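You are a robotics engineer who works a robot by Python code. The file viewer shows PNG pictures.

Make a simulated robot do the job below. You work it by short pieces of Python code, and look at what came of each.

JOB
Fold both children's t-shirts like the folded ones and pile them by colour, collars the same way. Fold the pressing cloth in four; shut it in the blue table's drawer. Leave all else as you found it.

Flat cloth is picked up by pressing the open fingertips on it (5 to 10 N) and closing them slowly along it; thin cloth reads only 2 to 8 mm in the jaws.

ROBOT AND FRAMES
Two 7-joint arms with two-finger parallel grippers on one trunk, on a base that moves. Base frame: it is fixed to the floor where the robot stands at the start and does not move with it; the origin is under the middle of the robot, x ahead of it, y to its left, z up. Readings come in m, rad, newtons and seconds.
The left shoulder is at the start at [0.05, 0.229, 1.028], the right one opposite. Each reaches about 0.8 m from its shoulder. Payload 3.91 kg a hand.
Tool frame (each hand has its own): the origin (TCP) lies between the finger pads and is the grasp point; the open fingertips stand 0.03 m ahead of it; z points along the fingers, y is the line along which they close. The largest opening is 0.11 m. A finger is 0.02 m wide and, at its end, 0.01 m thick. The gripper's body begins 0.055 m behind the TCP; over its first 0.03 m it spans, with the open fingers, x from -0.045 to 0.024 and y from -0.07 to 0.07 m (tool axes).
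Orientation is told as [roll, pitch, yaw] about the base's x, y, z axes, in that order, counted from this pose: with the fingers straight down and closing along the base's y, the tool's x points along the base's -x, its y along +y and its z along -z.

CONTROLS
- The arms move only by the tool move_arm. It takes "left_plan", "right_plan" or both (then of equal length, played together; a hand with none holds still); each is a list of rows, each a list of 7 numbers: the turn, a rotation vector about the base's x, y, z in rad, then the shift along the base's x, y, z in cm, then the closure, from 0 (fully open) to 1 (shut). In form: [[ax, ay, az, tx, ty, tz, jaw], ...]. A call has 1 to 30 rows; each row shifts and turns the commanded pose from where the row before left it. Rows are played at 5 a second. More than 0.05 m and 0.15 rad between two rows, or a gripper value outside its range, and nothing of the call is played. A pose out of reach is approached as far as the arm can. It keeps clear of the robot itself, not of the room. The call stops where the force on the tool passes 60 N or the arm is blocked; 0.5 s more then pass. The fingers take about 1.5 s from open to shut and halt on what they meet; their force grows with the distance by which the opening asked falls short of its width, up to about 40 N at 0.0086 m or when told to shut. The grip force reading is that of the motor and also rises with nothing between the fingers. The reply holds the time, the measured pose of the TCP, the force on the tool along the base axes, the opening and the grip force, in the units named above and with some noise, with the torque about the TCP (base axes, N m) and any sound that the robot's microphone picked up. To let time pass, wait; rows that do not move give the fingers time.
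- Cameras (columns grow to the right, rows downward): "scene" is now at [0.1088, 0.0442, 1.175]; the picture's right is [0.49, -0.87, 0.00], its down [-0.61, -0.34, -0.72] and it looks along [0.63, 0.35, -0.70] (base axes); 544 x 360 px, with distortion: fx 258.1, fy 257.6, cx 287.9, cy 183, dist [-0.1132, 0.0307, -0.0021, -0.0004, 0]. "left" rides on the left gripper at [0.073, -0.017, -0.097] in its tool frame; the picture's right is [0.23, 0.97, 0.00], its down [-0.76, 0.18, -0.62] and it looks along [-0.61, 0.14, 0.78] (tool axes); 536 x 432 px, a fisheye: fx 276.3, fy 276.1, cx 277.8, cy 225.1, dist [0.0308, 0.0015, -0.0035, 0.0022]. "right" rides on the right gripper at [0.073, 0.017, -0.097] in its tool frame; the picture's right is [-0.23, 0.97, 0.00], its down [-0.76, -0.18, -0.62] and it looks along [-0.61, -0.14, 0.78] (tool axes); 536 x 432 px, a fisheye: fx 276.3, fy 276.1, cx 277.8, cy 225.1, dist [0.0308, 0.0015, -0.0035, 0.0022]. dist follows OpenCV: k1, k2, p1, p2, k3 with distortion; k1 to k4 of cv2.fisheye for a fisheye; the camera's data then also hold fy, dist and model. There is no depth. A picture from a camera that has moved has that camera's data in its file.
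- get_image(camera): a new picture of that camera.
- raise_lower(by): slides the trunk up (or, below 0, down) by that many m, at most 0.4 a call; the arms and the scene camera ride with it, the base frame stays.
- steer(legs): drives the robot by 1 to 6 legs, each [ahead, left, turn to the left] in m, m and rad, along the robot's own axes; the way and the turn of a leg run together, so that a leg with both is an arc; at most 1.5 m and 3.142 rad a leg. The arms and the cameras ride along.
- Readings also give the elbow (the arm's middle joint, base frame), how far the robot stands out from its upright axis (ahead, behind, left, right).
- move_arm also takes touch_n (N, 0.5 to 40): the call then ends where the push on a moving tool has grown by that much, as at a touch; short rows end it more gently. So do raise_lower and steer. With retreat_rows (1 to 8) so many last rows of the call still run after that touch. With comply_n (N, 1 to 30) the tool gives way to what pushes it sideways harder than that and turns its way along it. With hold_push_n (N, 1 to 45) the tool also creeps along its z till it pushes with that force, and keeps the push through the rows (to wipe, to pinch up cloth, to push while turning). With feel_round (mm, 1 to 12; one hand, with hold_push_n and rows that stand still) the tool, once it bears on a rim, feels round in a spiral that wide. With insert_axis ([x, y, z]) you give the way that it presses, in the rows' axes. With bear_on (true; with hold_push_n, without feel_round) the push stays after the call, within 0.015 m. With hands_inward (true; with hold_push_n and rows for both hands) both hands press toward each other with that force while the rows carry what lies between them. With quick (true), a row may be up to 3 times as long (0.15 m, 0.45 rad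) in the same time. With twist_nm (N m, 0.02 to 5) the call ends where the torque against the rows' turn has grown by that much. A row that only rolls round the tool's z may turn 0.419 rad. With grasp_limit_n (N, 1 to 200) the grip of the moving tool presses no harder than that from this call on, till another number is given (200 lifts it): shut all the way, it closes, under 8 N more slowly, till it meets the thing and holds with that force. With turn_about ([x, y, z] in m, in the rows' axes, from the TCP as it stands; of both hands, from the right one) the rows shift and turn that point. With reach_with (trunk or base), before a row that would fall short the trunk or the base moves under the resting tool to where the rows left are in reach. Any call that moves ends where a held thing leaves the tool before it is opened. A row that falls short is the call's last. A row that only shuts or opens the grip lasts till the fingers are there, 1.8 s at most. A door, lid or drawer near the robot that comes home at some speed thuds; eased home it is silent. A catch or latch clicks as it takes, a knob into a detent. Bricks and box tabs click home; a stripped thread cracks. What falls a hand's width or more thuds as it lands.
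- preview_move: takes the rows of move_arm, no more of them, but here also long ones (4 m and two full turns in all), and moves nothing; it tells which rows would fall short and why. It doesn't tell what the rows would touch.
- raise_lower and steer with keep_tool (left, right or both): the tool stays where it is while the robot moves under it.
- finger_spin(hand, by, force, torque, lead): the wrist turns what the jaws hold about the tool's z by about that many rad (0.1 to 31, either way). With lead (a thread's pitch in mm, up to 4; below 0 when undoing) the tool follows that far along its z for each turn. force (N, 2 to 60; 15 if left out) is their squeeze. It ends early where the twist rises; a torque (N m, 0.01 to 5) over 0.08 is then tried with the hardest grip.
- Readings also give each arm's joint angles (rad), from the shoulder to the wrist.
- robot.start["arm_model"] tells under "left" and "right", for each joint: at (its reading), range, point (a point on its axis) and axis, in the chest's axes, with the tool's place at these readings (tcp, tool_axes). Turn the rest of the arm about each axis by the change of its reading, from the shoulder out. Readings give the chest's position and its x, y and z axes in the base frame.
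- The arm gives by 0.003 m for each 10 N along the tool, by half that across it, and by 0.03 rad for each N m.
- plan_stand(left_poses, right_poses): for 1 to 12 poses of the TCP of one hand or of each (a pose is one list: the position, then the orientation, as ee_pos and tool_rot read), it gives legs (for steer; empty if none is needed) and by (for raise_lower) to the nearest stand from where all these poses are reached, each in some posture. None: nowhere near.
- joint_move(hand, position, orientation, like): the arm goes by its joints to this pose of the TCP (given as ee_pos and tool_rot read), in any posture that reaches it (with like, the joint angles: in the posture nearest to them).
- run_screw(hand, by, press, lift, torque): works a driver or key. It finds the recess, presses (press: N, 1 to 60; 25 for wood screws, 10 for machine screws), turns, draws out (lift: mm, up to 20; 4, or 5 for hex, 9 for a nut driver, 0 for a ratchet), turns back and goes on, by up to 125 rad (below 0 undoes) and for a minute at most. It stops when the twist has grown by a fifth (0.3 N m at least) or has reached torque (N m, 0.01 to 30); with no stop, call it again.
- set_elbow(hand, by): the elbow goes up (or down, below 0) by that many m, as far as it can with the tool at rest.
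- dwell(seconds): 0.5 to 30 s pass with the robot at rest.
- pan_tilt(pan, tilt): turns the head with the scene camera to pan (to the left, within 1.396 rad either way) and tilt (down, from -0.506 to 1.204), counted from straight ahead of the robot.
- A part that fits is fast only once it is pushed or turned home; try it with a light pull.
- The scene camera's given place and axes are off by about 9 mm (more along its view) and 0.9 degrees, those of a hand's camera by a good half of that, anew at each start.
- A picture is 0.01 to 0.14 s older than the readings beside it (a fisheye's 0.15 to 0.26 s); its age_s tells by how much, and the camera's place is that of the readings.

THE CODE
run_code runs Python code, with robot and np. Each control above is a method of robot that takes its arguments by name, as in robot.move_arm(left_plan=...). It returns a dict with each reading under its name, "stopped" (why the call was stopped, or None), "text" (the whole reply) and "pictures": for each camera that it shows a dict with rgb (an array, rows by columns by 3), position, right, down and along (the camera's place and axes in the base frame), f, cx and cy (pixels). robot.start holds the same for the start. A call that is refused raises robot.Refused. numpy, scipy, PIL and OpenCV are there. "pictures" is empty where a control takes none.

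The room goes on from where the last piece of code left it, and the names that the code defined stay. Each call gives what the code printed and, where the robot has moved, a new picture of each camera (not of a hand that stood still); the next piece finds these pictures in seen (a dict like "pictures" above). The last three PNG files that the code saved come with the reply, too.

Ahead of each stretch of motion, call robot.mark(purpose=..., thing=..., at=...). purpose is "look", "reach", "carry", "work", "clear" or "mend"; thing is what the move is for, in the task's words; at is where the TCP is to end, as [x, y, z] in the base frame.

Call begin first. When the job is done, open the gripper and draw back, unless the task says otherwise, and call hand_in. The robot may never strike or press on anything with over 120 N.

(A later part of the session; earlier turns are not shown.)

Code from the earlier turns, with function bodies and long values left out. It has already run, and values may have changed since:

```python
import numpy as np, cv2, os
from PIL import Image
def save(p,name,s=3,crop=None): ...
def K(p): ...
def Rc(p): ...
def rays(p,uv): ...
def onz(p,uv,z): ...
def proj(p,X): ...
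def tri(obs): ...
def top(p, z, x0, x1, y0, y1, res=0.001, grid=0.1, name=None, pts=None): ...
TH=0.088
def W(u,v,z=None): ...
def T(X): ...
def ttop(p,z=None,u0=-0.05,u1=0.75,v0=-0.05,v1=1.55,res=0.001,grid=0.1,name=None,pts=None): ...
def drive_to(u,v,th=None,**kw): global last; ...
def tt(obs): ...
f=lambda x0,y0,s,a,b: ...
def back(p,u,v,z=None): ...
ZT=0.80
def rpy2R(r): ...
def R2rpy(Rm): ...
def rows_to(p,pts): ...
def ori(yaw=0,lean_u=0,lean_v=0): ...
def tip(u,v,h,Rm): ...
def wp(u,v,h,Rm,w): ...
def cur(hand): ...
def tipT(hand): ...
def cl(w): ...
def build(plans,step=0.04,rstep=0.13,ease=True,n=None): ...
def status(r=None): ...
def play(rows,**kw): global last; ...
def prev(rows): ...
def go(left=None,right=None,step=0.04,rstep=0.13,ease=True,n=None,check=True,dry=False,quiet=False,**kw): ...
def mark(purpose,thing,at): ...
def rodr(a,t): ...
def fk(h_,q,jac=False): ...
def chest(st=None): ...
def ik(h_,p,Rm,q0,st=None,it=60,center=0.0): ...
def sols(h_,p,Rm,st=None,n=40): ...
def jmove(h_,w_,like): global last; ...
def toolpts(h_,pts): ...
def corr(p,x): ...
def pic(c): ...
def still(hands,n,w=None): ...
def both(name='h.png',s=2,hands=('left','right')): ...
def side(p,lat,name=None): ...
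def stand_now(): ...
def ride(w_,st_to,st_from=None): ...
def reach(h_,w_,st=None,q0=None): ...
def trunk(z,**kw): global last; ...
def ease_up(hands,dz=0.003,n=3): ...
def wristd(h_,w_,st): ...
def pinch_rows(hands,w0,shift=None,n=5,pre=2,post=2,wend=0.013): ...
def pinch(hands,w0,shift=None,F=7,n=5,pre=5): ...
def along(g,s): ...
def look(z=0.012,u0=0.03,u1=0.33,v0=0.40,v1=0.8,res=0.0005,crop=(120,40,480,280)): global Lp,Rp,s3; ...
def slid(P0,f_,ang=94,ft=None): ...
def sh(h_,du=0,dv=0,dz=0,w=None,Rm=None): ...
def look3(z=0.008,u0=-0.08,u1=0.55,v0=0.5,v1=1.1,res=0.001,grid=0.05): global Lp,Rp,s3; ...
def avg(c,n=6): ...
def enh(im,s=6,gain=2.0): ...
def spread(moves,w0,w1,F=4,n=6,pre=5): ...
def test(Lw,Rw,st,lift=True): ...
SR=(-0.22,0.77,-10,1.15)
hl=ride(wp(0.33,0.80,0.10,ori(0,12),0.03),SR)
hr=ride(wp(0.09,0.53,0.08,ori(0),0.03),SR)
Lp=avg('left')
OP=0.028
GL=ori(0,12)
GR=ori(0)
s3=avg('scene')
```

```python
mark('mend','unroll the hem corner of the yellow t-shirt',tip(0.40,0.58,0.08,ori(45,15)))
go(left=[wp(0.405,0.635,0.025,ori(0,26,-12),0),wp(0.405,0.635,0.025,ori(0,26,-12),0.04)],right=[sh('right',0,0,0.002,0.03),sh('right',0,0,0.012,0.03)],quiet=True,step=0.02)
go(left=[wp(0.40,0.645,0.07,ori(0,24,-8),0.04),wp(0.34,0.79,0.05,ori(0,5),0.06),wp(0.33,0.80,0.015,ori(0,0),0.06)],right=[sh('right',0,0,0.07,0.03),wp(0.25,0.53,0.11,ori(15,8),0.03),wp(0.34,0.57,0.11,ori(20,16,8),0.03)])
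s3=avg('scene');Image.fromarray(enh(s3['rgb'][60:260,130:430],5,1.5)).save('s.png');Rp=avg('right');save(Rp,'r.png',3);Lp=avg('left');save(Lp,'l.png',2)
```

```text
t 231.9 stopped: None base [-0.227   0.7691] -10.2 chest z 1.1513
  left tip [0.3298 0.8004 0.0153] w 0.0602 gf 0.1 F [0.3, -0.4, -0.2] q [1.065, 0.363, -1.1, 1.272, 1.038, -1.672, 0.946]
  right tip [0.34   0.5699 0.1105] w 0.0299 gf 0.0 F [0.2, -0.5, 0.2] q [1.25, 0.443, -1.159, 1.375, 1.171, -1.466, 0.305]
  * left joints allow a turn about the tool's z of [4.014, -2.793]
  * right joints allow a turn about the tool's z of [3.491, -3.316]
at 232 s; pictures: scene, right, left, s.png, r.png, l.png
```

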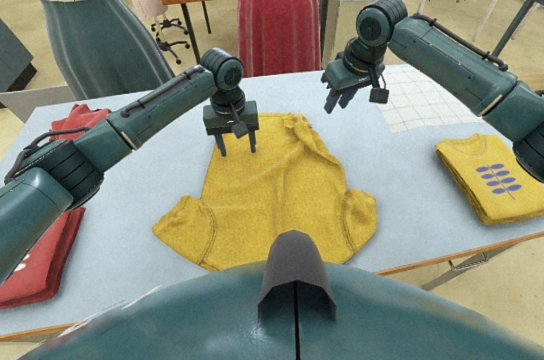

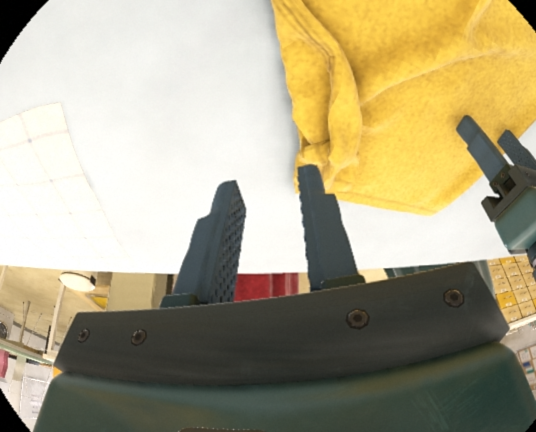

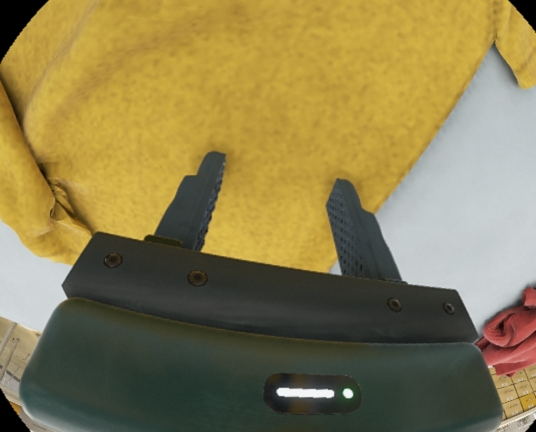

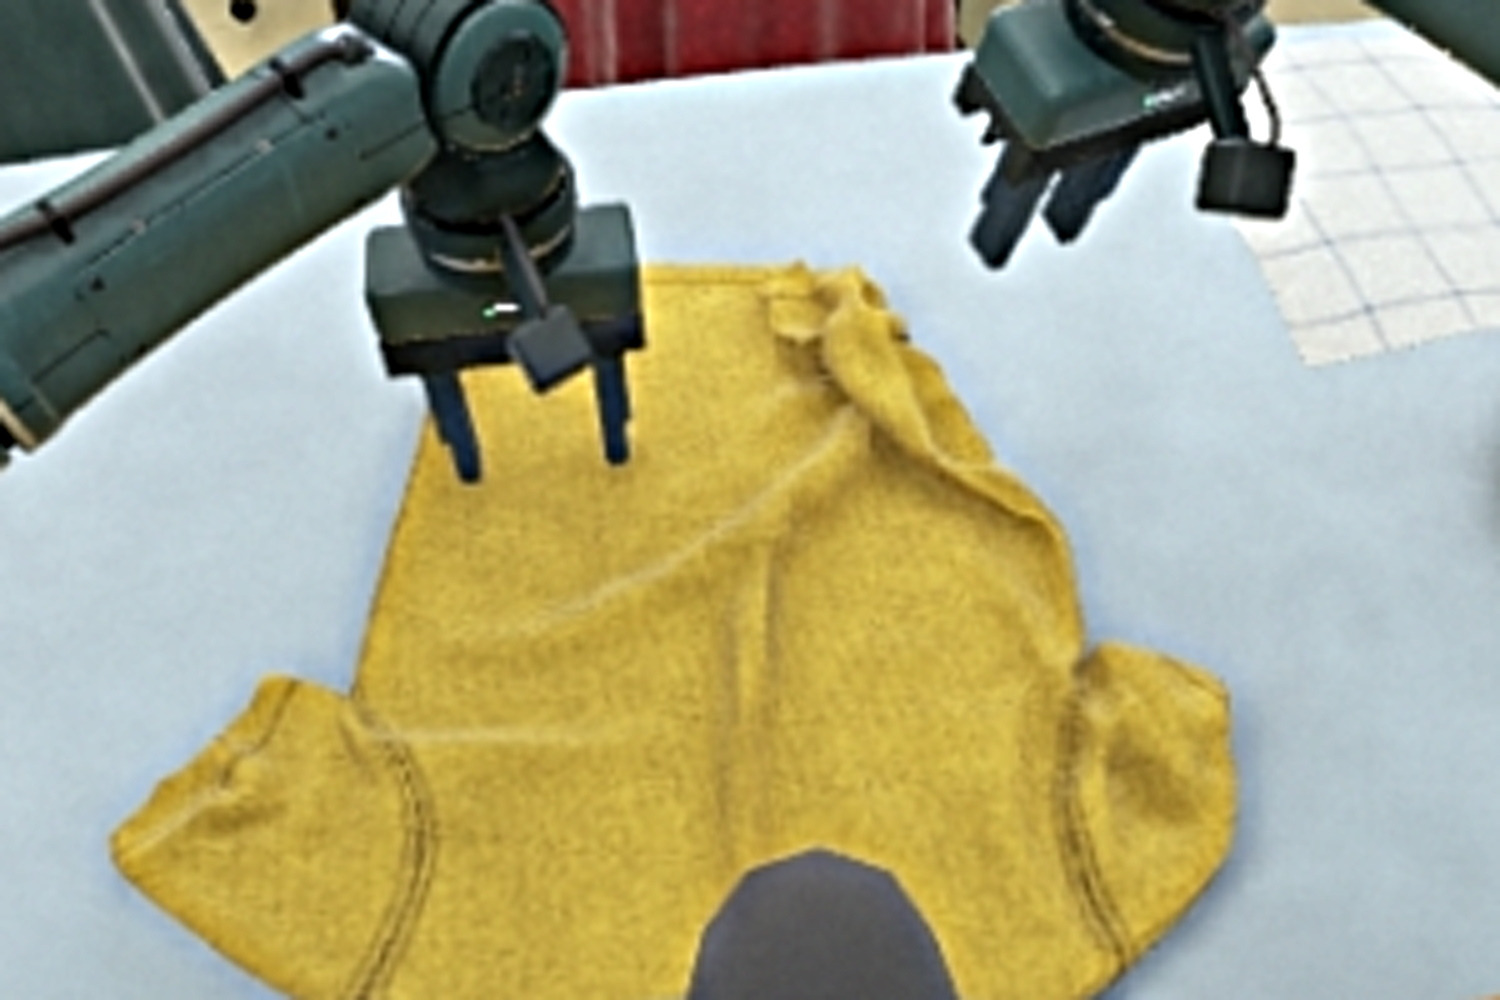

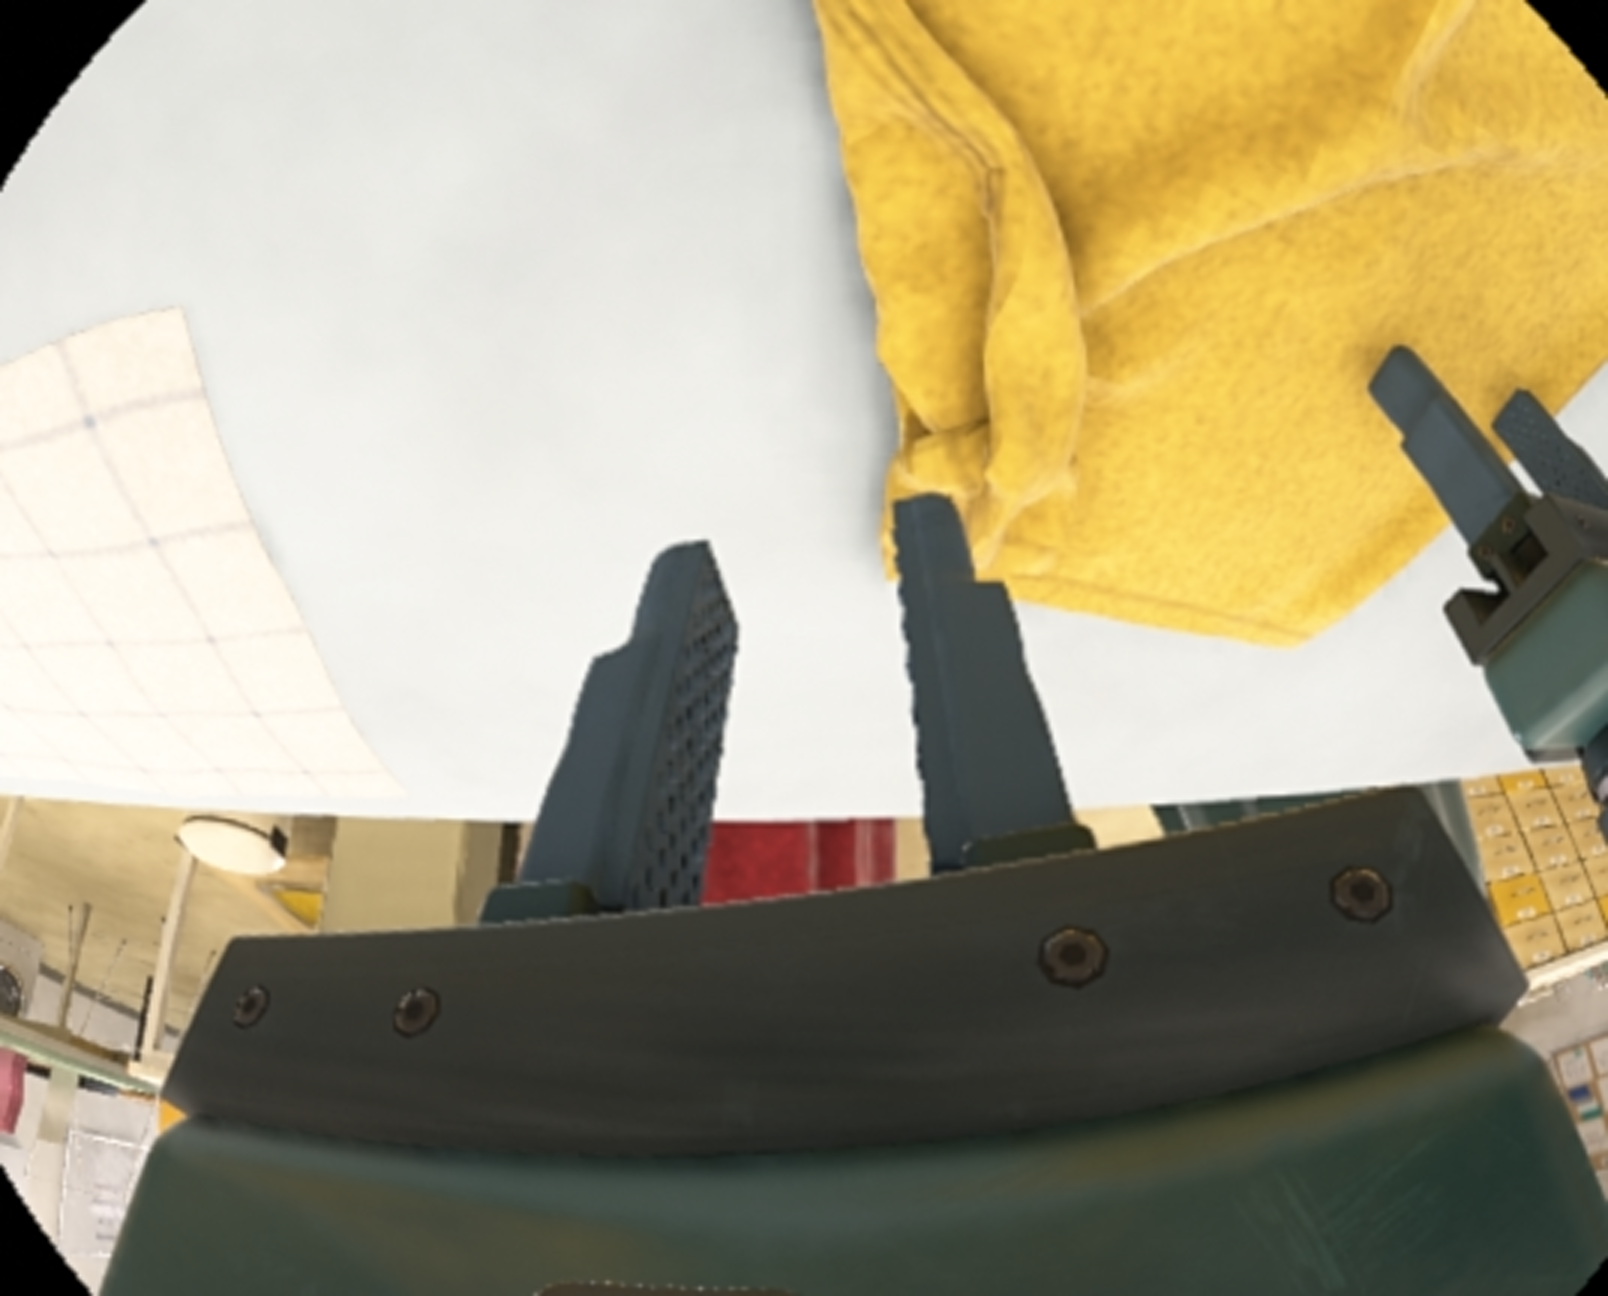

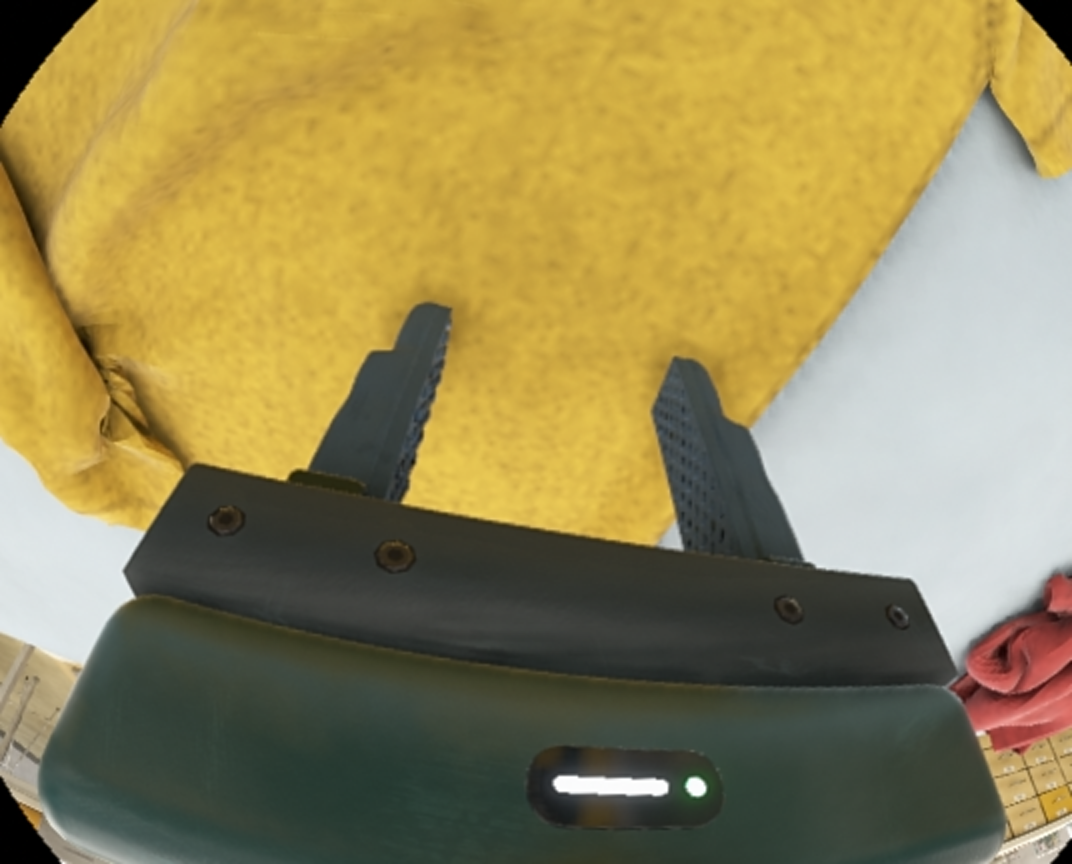

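```python
a=ttop(Rp,ZT+0.012,0.22,0.48,0.54,0.76,res=0.00028,grid=0.02);b=ttop(s3,ZT+0.012,0.22,0.48,0.54,0.76,res=0.00028,grid=0.02)
Image.fromarray(np.hstack([a,b])).save('t.png')
Image.fromarray(enh(Rp['rgb'][20:210,265:400],7,1.6)).save('r.png')
```

```text
at 232 s; pictures: t.png, r.png
```

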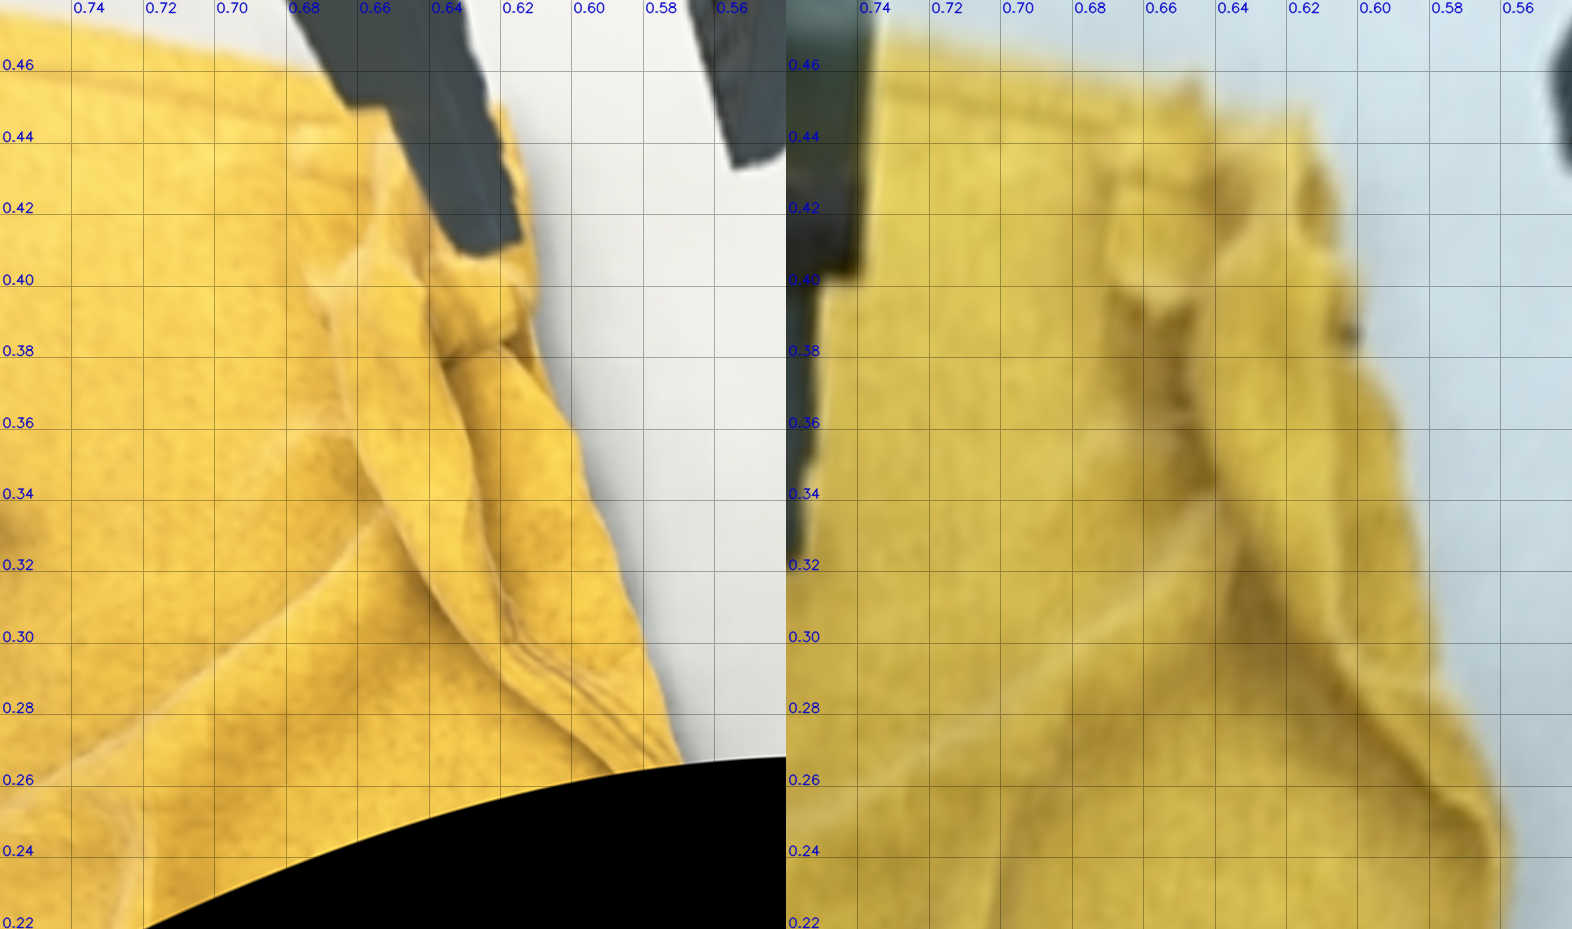

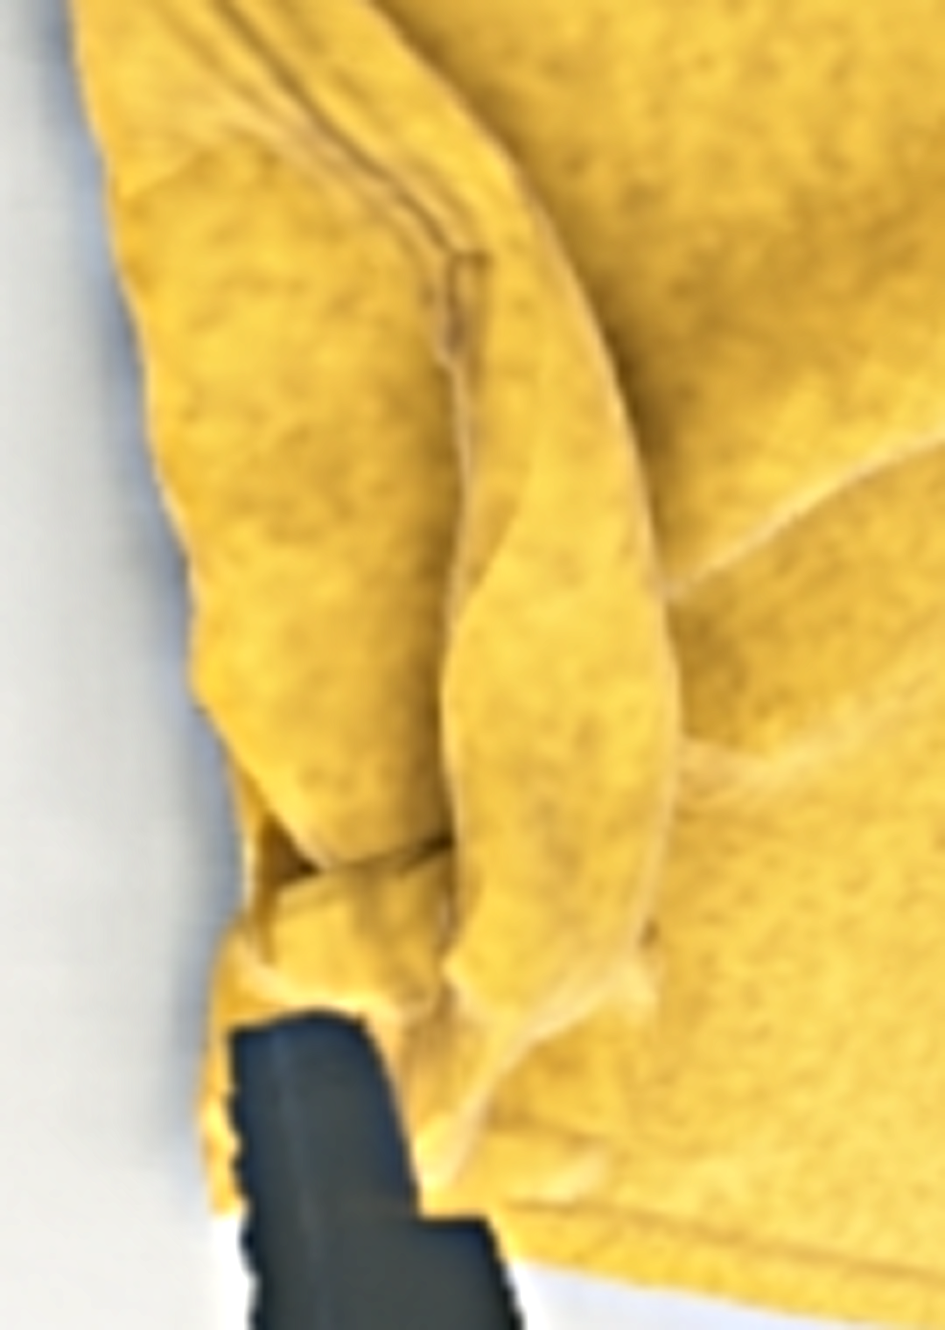

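```python
status()
ps=pic('scene'); pl=pic('left'); pr=pic('right')
save(ps,'s.png',2); save(pl,'l.png',2); save(pr,'r.png',2)
```

```text
t 231.9 stopped: None base [-0.227   0.7691] -10.2 chest z 1.1513
  left tip [0.3298 0.8004 0.0153] w 0.0602 gf 0.1 F [0.3, -0.4, -0.2] q [1.065, 0.363, -1.1, 1.272, 1.038, -1.672, 0.946]
  right tip [0.34   0.5699 0.1105] w 0.0299 gf 0.0 F [0.2, -0.5, 0.2] q [1.25, 0.443, -1.159, 1.375, 1.171, -1.466, 0.305]
  * left joints allow a turn about the tool's z of [4.014, -2.793]
  * right joints allow a turn about the tool's z of [3.491, -3.316]
at 232 s; pictures: s.png, l.png, r.png
```

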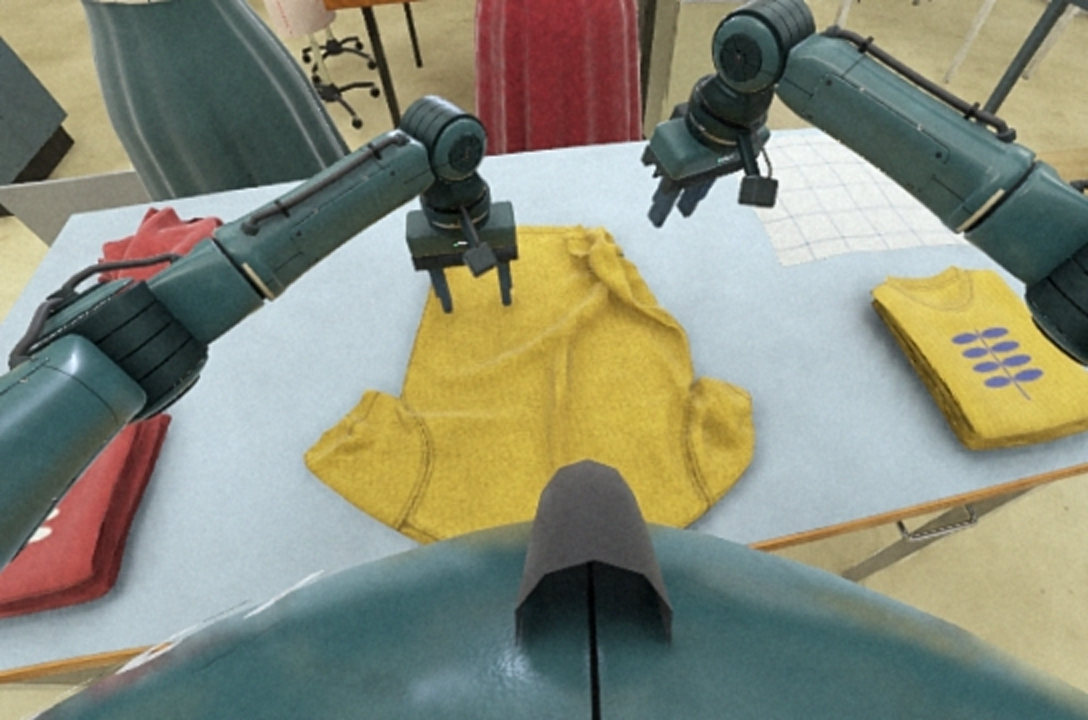

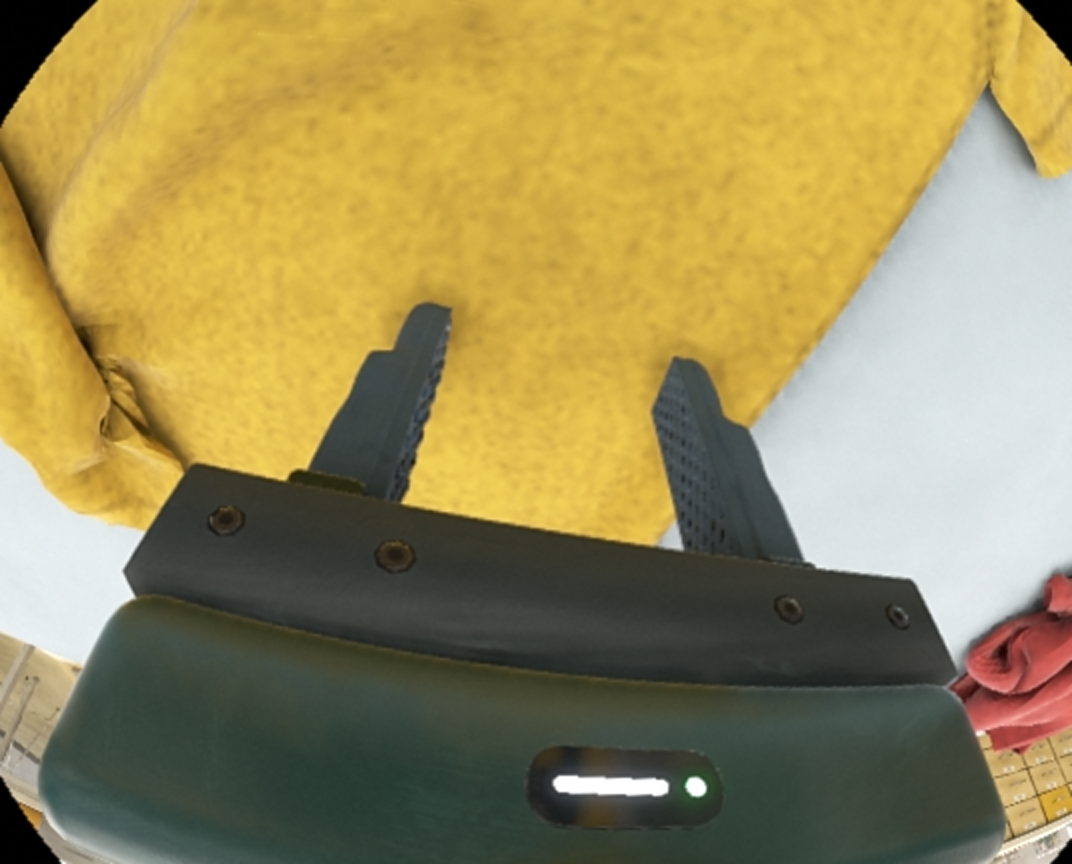

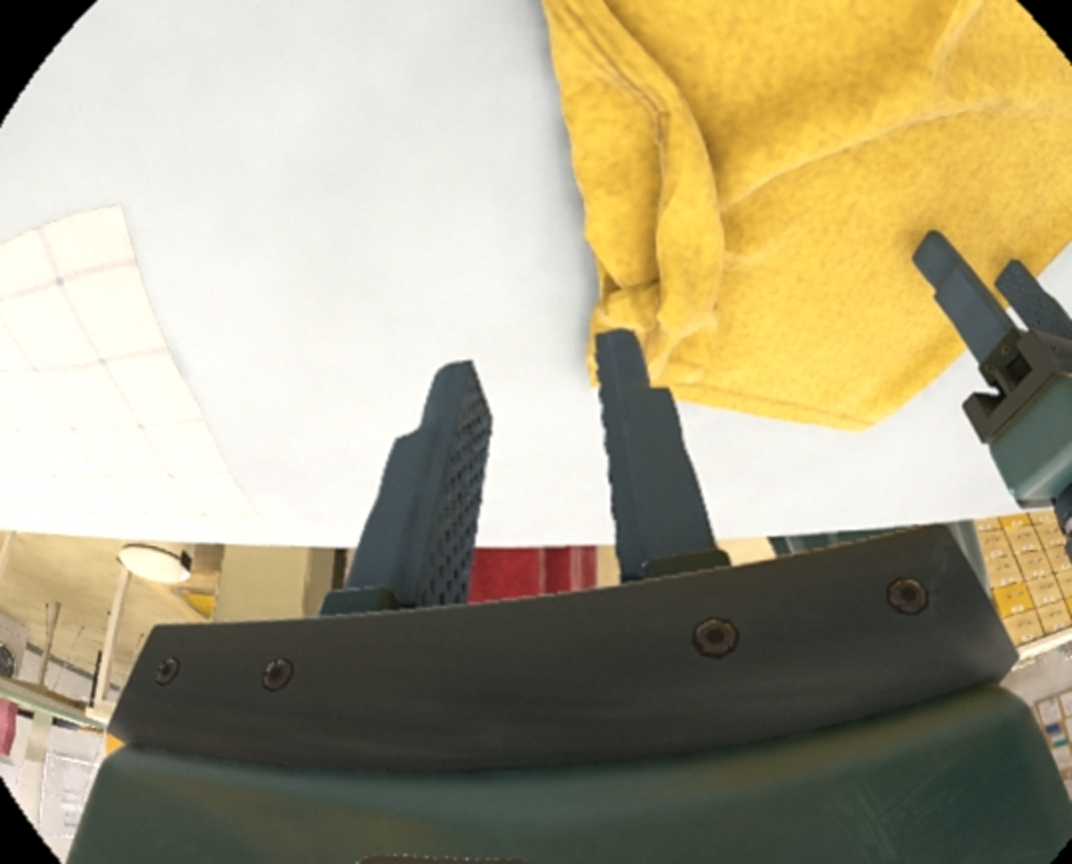

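```python
a_s=avg('scene');a_l=avg('left');a_r=avg('right')
Image.fromarray(np.hstack([ttop(p_,ZT+0.012,0.15,0.52,0.52,0.76,res=0.0005,grid=0.05) for p_ in (a_l,a_s,a_r)])).save('t.png')
save(a_r,'r.png',5,(250,0,430,220))
save(a_s,'s.png',8,(260,100,370,200))
```

```text
at 232 s; pictures: t.png, r.png, s.png
```

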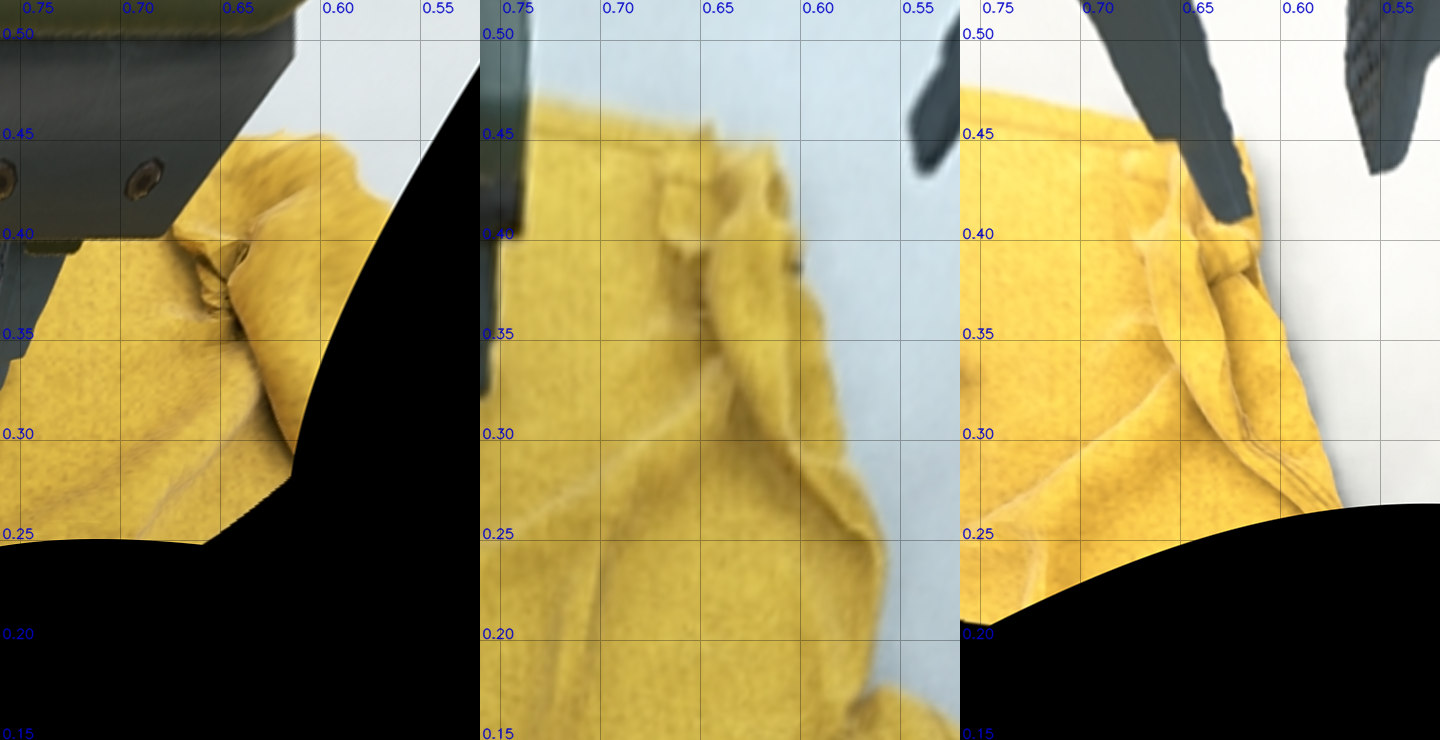

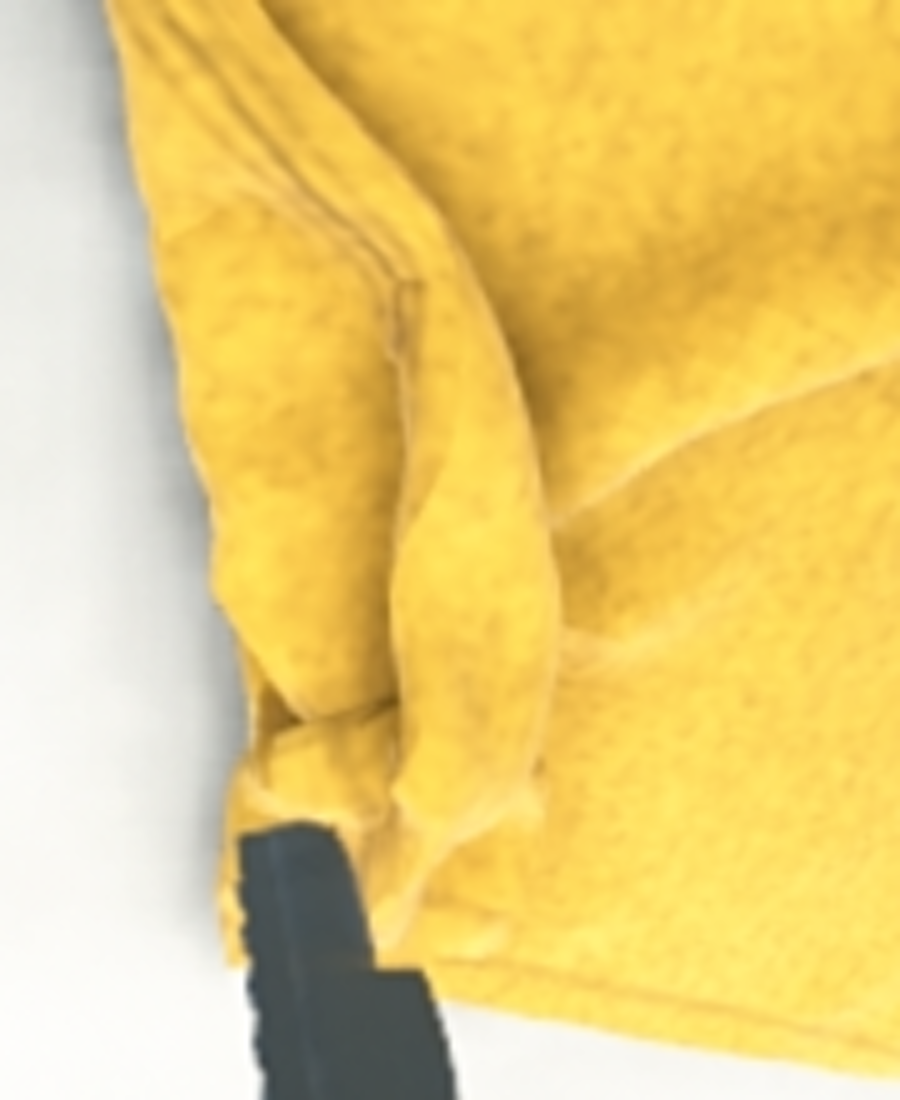

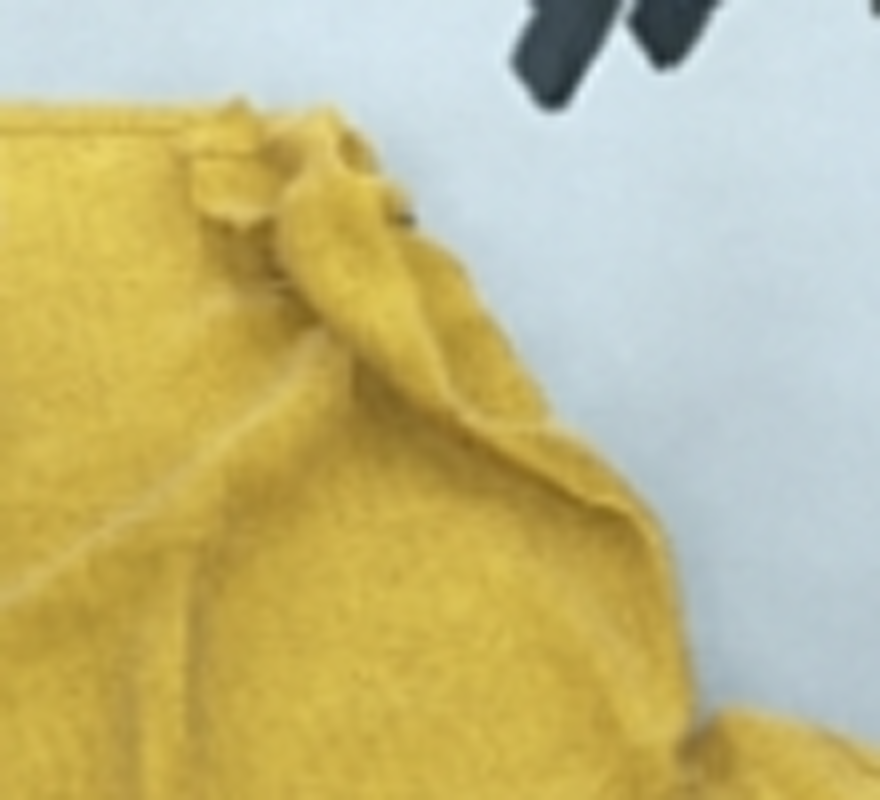

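```python
print(tt([(a_r,f(250,0,5,400,300)),(a_s,f(260,100,8,455,415))]))
print(tt([(a_r,f(250,0,5,400,800)),(a_s,f(260,100,8,360,180))]))
print(tt([(a_r,f(250,0,5,300,720)),(a_s,f(260,100,8,405,235))]))
print(tt([(a_r,f(250,0,5,540,800)),(a_s,f(260,100,8,235,215))]))
print(tt([(a_r,f(250,0,5,555,525)),(a_s,f(260,100,8,325,335))]))
for w_ in [wp(0.42,0.79,0.005,ori(0),0.05),wp(0.42,0.79,0.005,ori(0,10,0),0.05),wp(0.40,0.79,0.005,ori(0),0.05)]:
    print(reach('left',w_))
for w_ in [wp(0.37,0.635,0.014,ori(15,10,8),0.05),wp(0.39,0.5,0.06,ori(0,15,0),0.05),wp(0.42,0.47,0.02,ori(0,15,0),0.05)]:
    print(reach('right',w_))
save(a_l,'l.png',6,(0,120,130,290))
```

```text
(array([0.2971, 0.611 , 0.8183]), array([0.0048, 0.0048]))
(array([0.3671, 0.6242, 0.8503]), array([0.0011, 0.0011]))
(array([0.3645, 0.6103, 0.831 ]), array([0.004, 0.004]))
(array([0.3829, 0.6612, 0.8281]), array([0.0015, 0.0015]))
(array([0.3274, 0.6436, 0.8264]), array([0.0026, 0.0026]))
err 0.0001 q [ 1.27  0.06 -1.18  0.48  1.1  -1.47  0.56] margin 0.44
err 0.0000 q [ 1.19  0.23 -1.21  0.89  0.99 -1.41  0.79] margin 0.60
err 0.0000 q [ 1.23  0.17 -1.22  0.73  1.13 -1.5   0.7 ] margin 0.50
err 0.0000 q [ 1.21  0.14 -1.28  0.92  1.17 -1.31  0.29] margin 0.54
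err 0.0000 q [ 1.27  0.36 -1.24  1.    1.11 -1.36  0.42] margin 0.65
err 0.0000 q [ 1.26  0.22 -1.19  0.61  1.1  -1.24  0.19] margin 0.58
at 232 s; pictures: l.png
```

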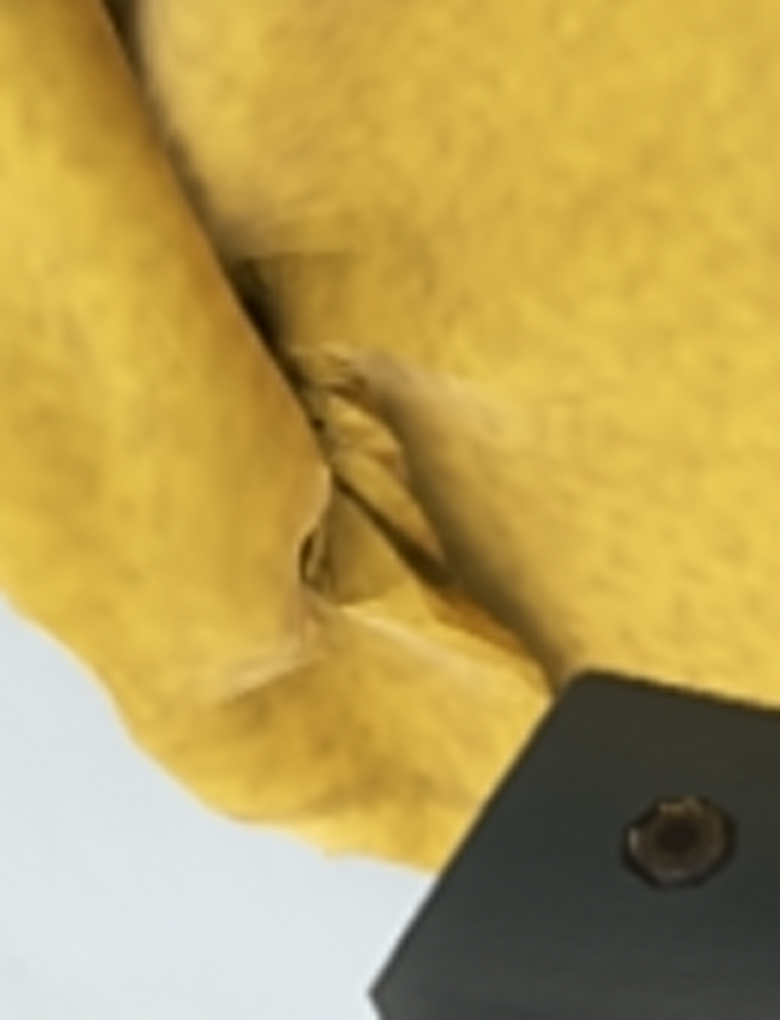

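```python
Rr=ori(15,12,8)
mark('mend','yellow t-shirt',tip(0.365,0.628,0.07,Rr))
go(left=[wp(0.36,0.795,0.025,ori(0,3,0),0.05),wp(0.395,0.79,0.009,ori(0,6,0),0.045)],right=[wp(0.352,0.60,0.095,ori(18,14,8),0.045),wp(0.36,0.626,0.065,Rr,0.06)])
play(still(['left'],5),hold_push_n=15,bear_on=True); status()
a_r=avg('right'); save(a_r,'r.png',3,(130,20,450,300))
```

```text
t 233.6 stopped: None base [-0.227   0.7691] -10.2 chest z 1.1501
  left tip [0.3955 0.7899 0.0088] w 0.0466 gf 0.0 F [0.3, -0.1, 0.0] q [1.136, 0.243, -1.114, 0.977, 0.956, -1.524, 0.808]
  right tip [0.3597 0.6261 0.0646] w 0.0601 gf 0.0 F [0.0, -0.1, 0.1] q [1.244, 0.234, -1.225, 1.124, 1.152, -1.414, 0.384]
  * left joints allow a turn about the tool's z of [3.84, -2.793]
  * right joints allow a turn about the tool's z of [3.142, -3.316]
t 234.8 stopped: None base [-0.227   0.7691] -10.2 chest z 1.1503
  left tip [0.3968 0.7879 0.0052] w 0.0442 gf 0.0 F [-1.8, 0.2, 15.6] q [1.129, 0.234, -1.11, 0.956, 0.953, -1.504, 0.798]
  right tip [0.3587 0.6259 0.0655] w 0.0601 gf 0.1 F [0.0, -0.1, 0.0] q [1.243, 0.234, -1.225, 1.124, 1.152, -1.414, 0.384]
  * left_mean force [-1.1, 0.12, 10.61]
  * left_still pressing with 15
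  * right_mean force [0.03, -0.09, 0.09]
  * left joints allow a turn about the tool's z of [3.84, -2.793]
at 235 s; pictures: scene, right, left, r.png
```

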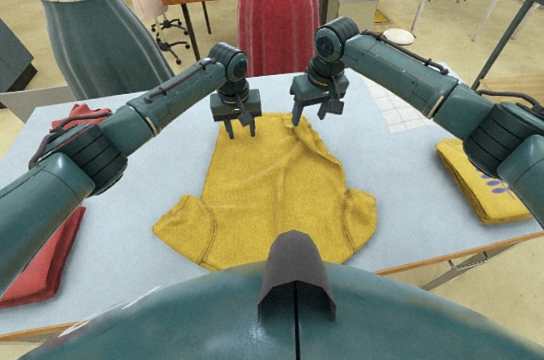

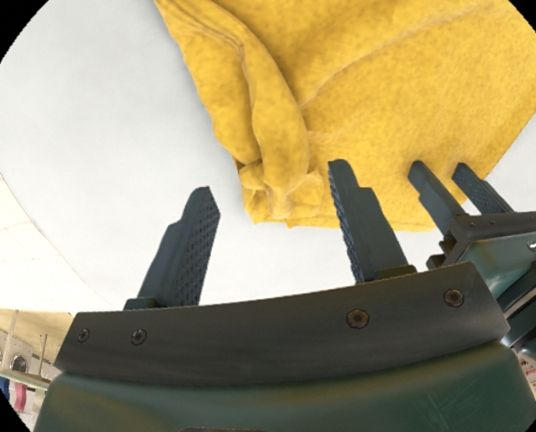

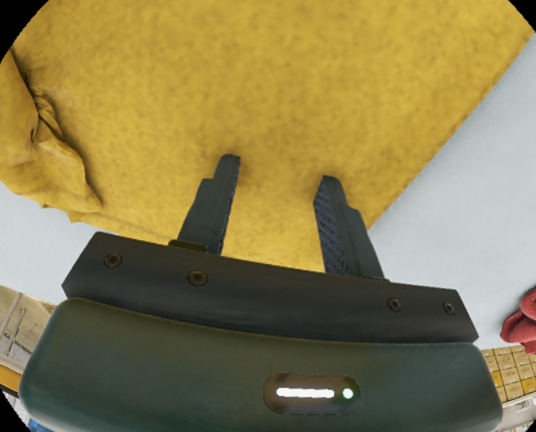

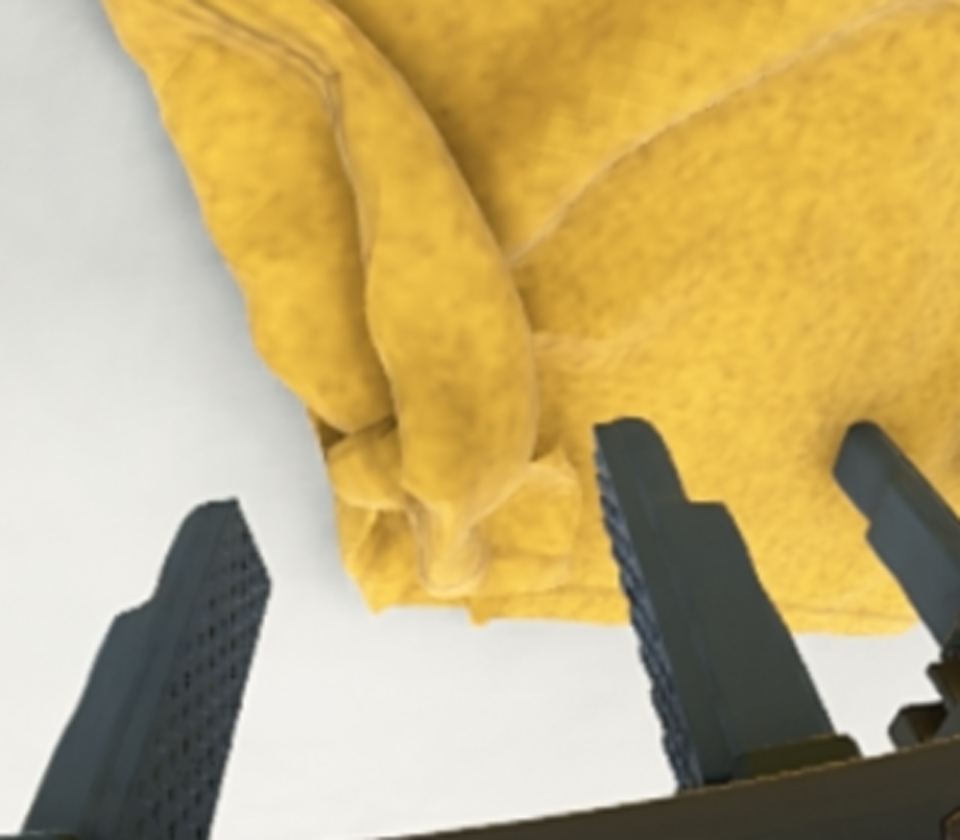

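```python
a_l=avg('left'); Image.fromarray(enh(a_l['rgb'][30:240,0:140],5,1.8)).save('l.png')
for P in [(0.367,0.624,0.05),(0.383,0.661,0.028),(0.34,0.625,0.035),(0.37,0.63,0.02),(0.42,0.63,0.03)]:
    X=W(P[0],P[1],ZT+P[2]); print(P,(np.array(proj(a_r,X))-[130,20])*3,(np.array(proj(a_l,X))-[0,30])*5)
```

```text
(0.367, 0.624, 0.05) [[399.9421 489.1244]] [[-193.5668  503.4233]]
(0.383, 0.661, 0.028) [[552.2463 469.4174]] [[204.4538 550.9761]]
(0.34, 0.625, 0.035) [[399.8347 325.4016]] [[-149.9147  187.9434]]
(0.37, 0.63, 0.02) [[414.8669 407.1456]] [[ 39.8082 392.3115]]
(0.42, 0.63, 0.03) [[414.6715 590.6991]] [[104.5974 793.9186]]
at 235 s; pictures: l.png
```

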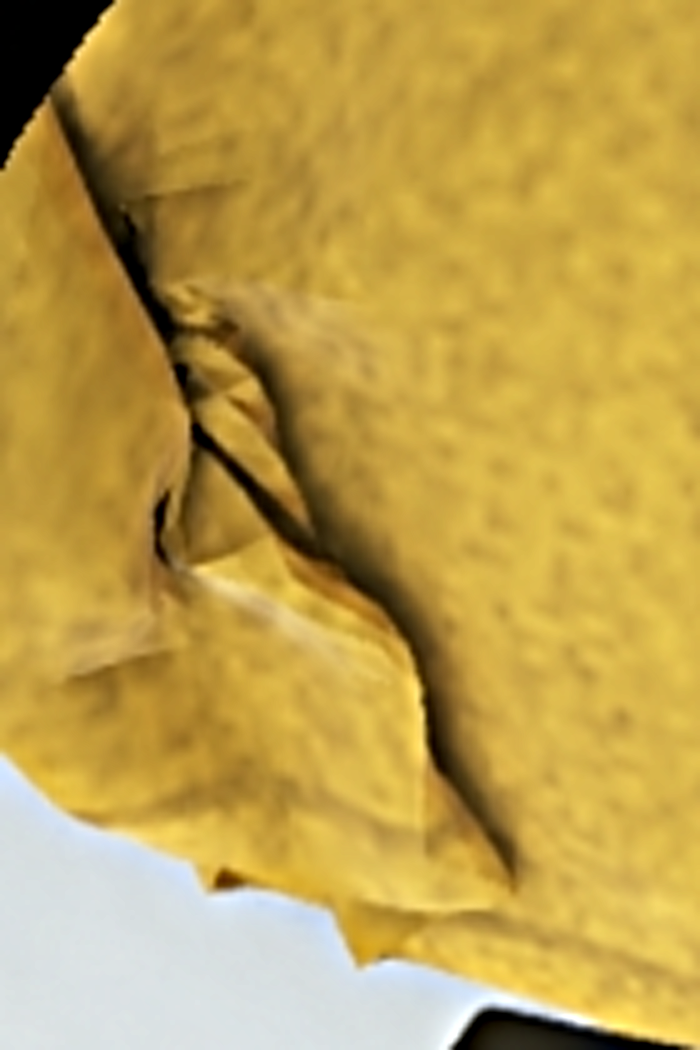

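```python
mark('mend','yellow t-shirt',tip(0.37,0.55,0.07,Rr))
go(right=[wp(0.372,0.632,0.017,Rr,0.06)],step=0.02,quiet=True)
play(pinch_rows(['right'],0.06,None,n=6,pre=0,post=2)); status()
go(right=[wp(0.374,0.61,0.055,Rr,0),wp(0.385,0.53,0.07,ori(8,13,5),0)],step=0.012,touch_n=5)
a_l=avg('left');a_s=avg('scene'); save(a_s,'s.png',5,(200,50,400,220))
```

```text
t 240.2 stopped: None base [-0.227   0.7691] -10.2 chest z 1.1502
  left tip [0.3968 0.7879 0.0052] w 0.0442 gf 0.1 F [-1.7, 0.4, 15.0] q [1.131, 0.234, -1.11, 0.956, 0.953, -1.504, 0.798]
  right tip [0.3732 0.6317 0.0171] w 0.0052 gf 39.5 F [0.0, 0.1, 0.3] q [1.187, 0.159, -1.236, 0.96, 1.117, -1.304, 0.298]
  * left_mean force [-1.71, 0.32, 14.94]
  * left_still pressing with 15
  * right_mean force [-0.03, -0.02, 0.13]
  * right joints allow a turn about the tool's z of [2.793, -3.316]
t 244.2 stopped: stopped in row 9 (right hand): the force on the tool changed by as much as was asked; the commanded pose now lies on the row's line, as far along as the tool got base [-0.227  0.769] -10.2 chest z 1.1502
  left tip [0.3974 0.787  0.0051] w 0.0449 gf 2.1 F [-0.7, -2.8, 13.4] q [1.133, 0.23, -1.11, 0.951, 0.955, -1.504, 0.796]
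  right tip [0.3769 0.5818 0.0645] w 0.0053 gf 40.4 F [-0.4, 3.6, -1.5] q [1.244, 0.26, -1.178, 1.028, 1.145, -1.408, 0.309]
  * left_still pressing with 15
  * right joints allow a turn about the tool's z of [2.793, -3.316]
  * stopped in row 9 (right hand) the force on the tool changed by as much as was asked; the commanded pose now lies on the row's line, as far along as the tool got
at 244 s; pictures: scene, right, s.png
```

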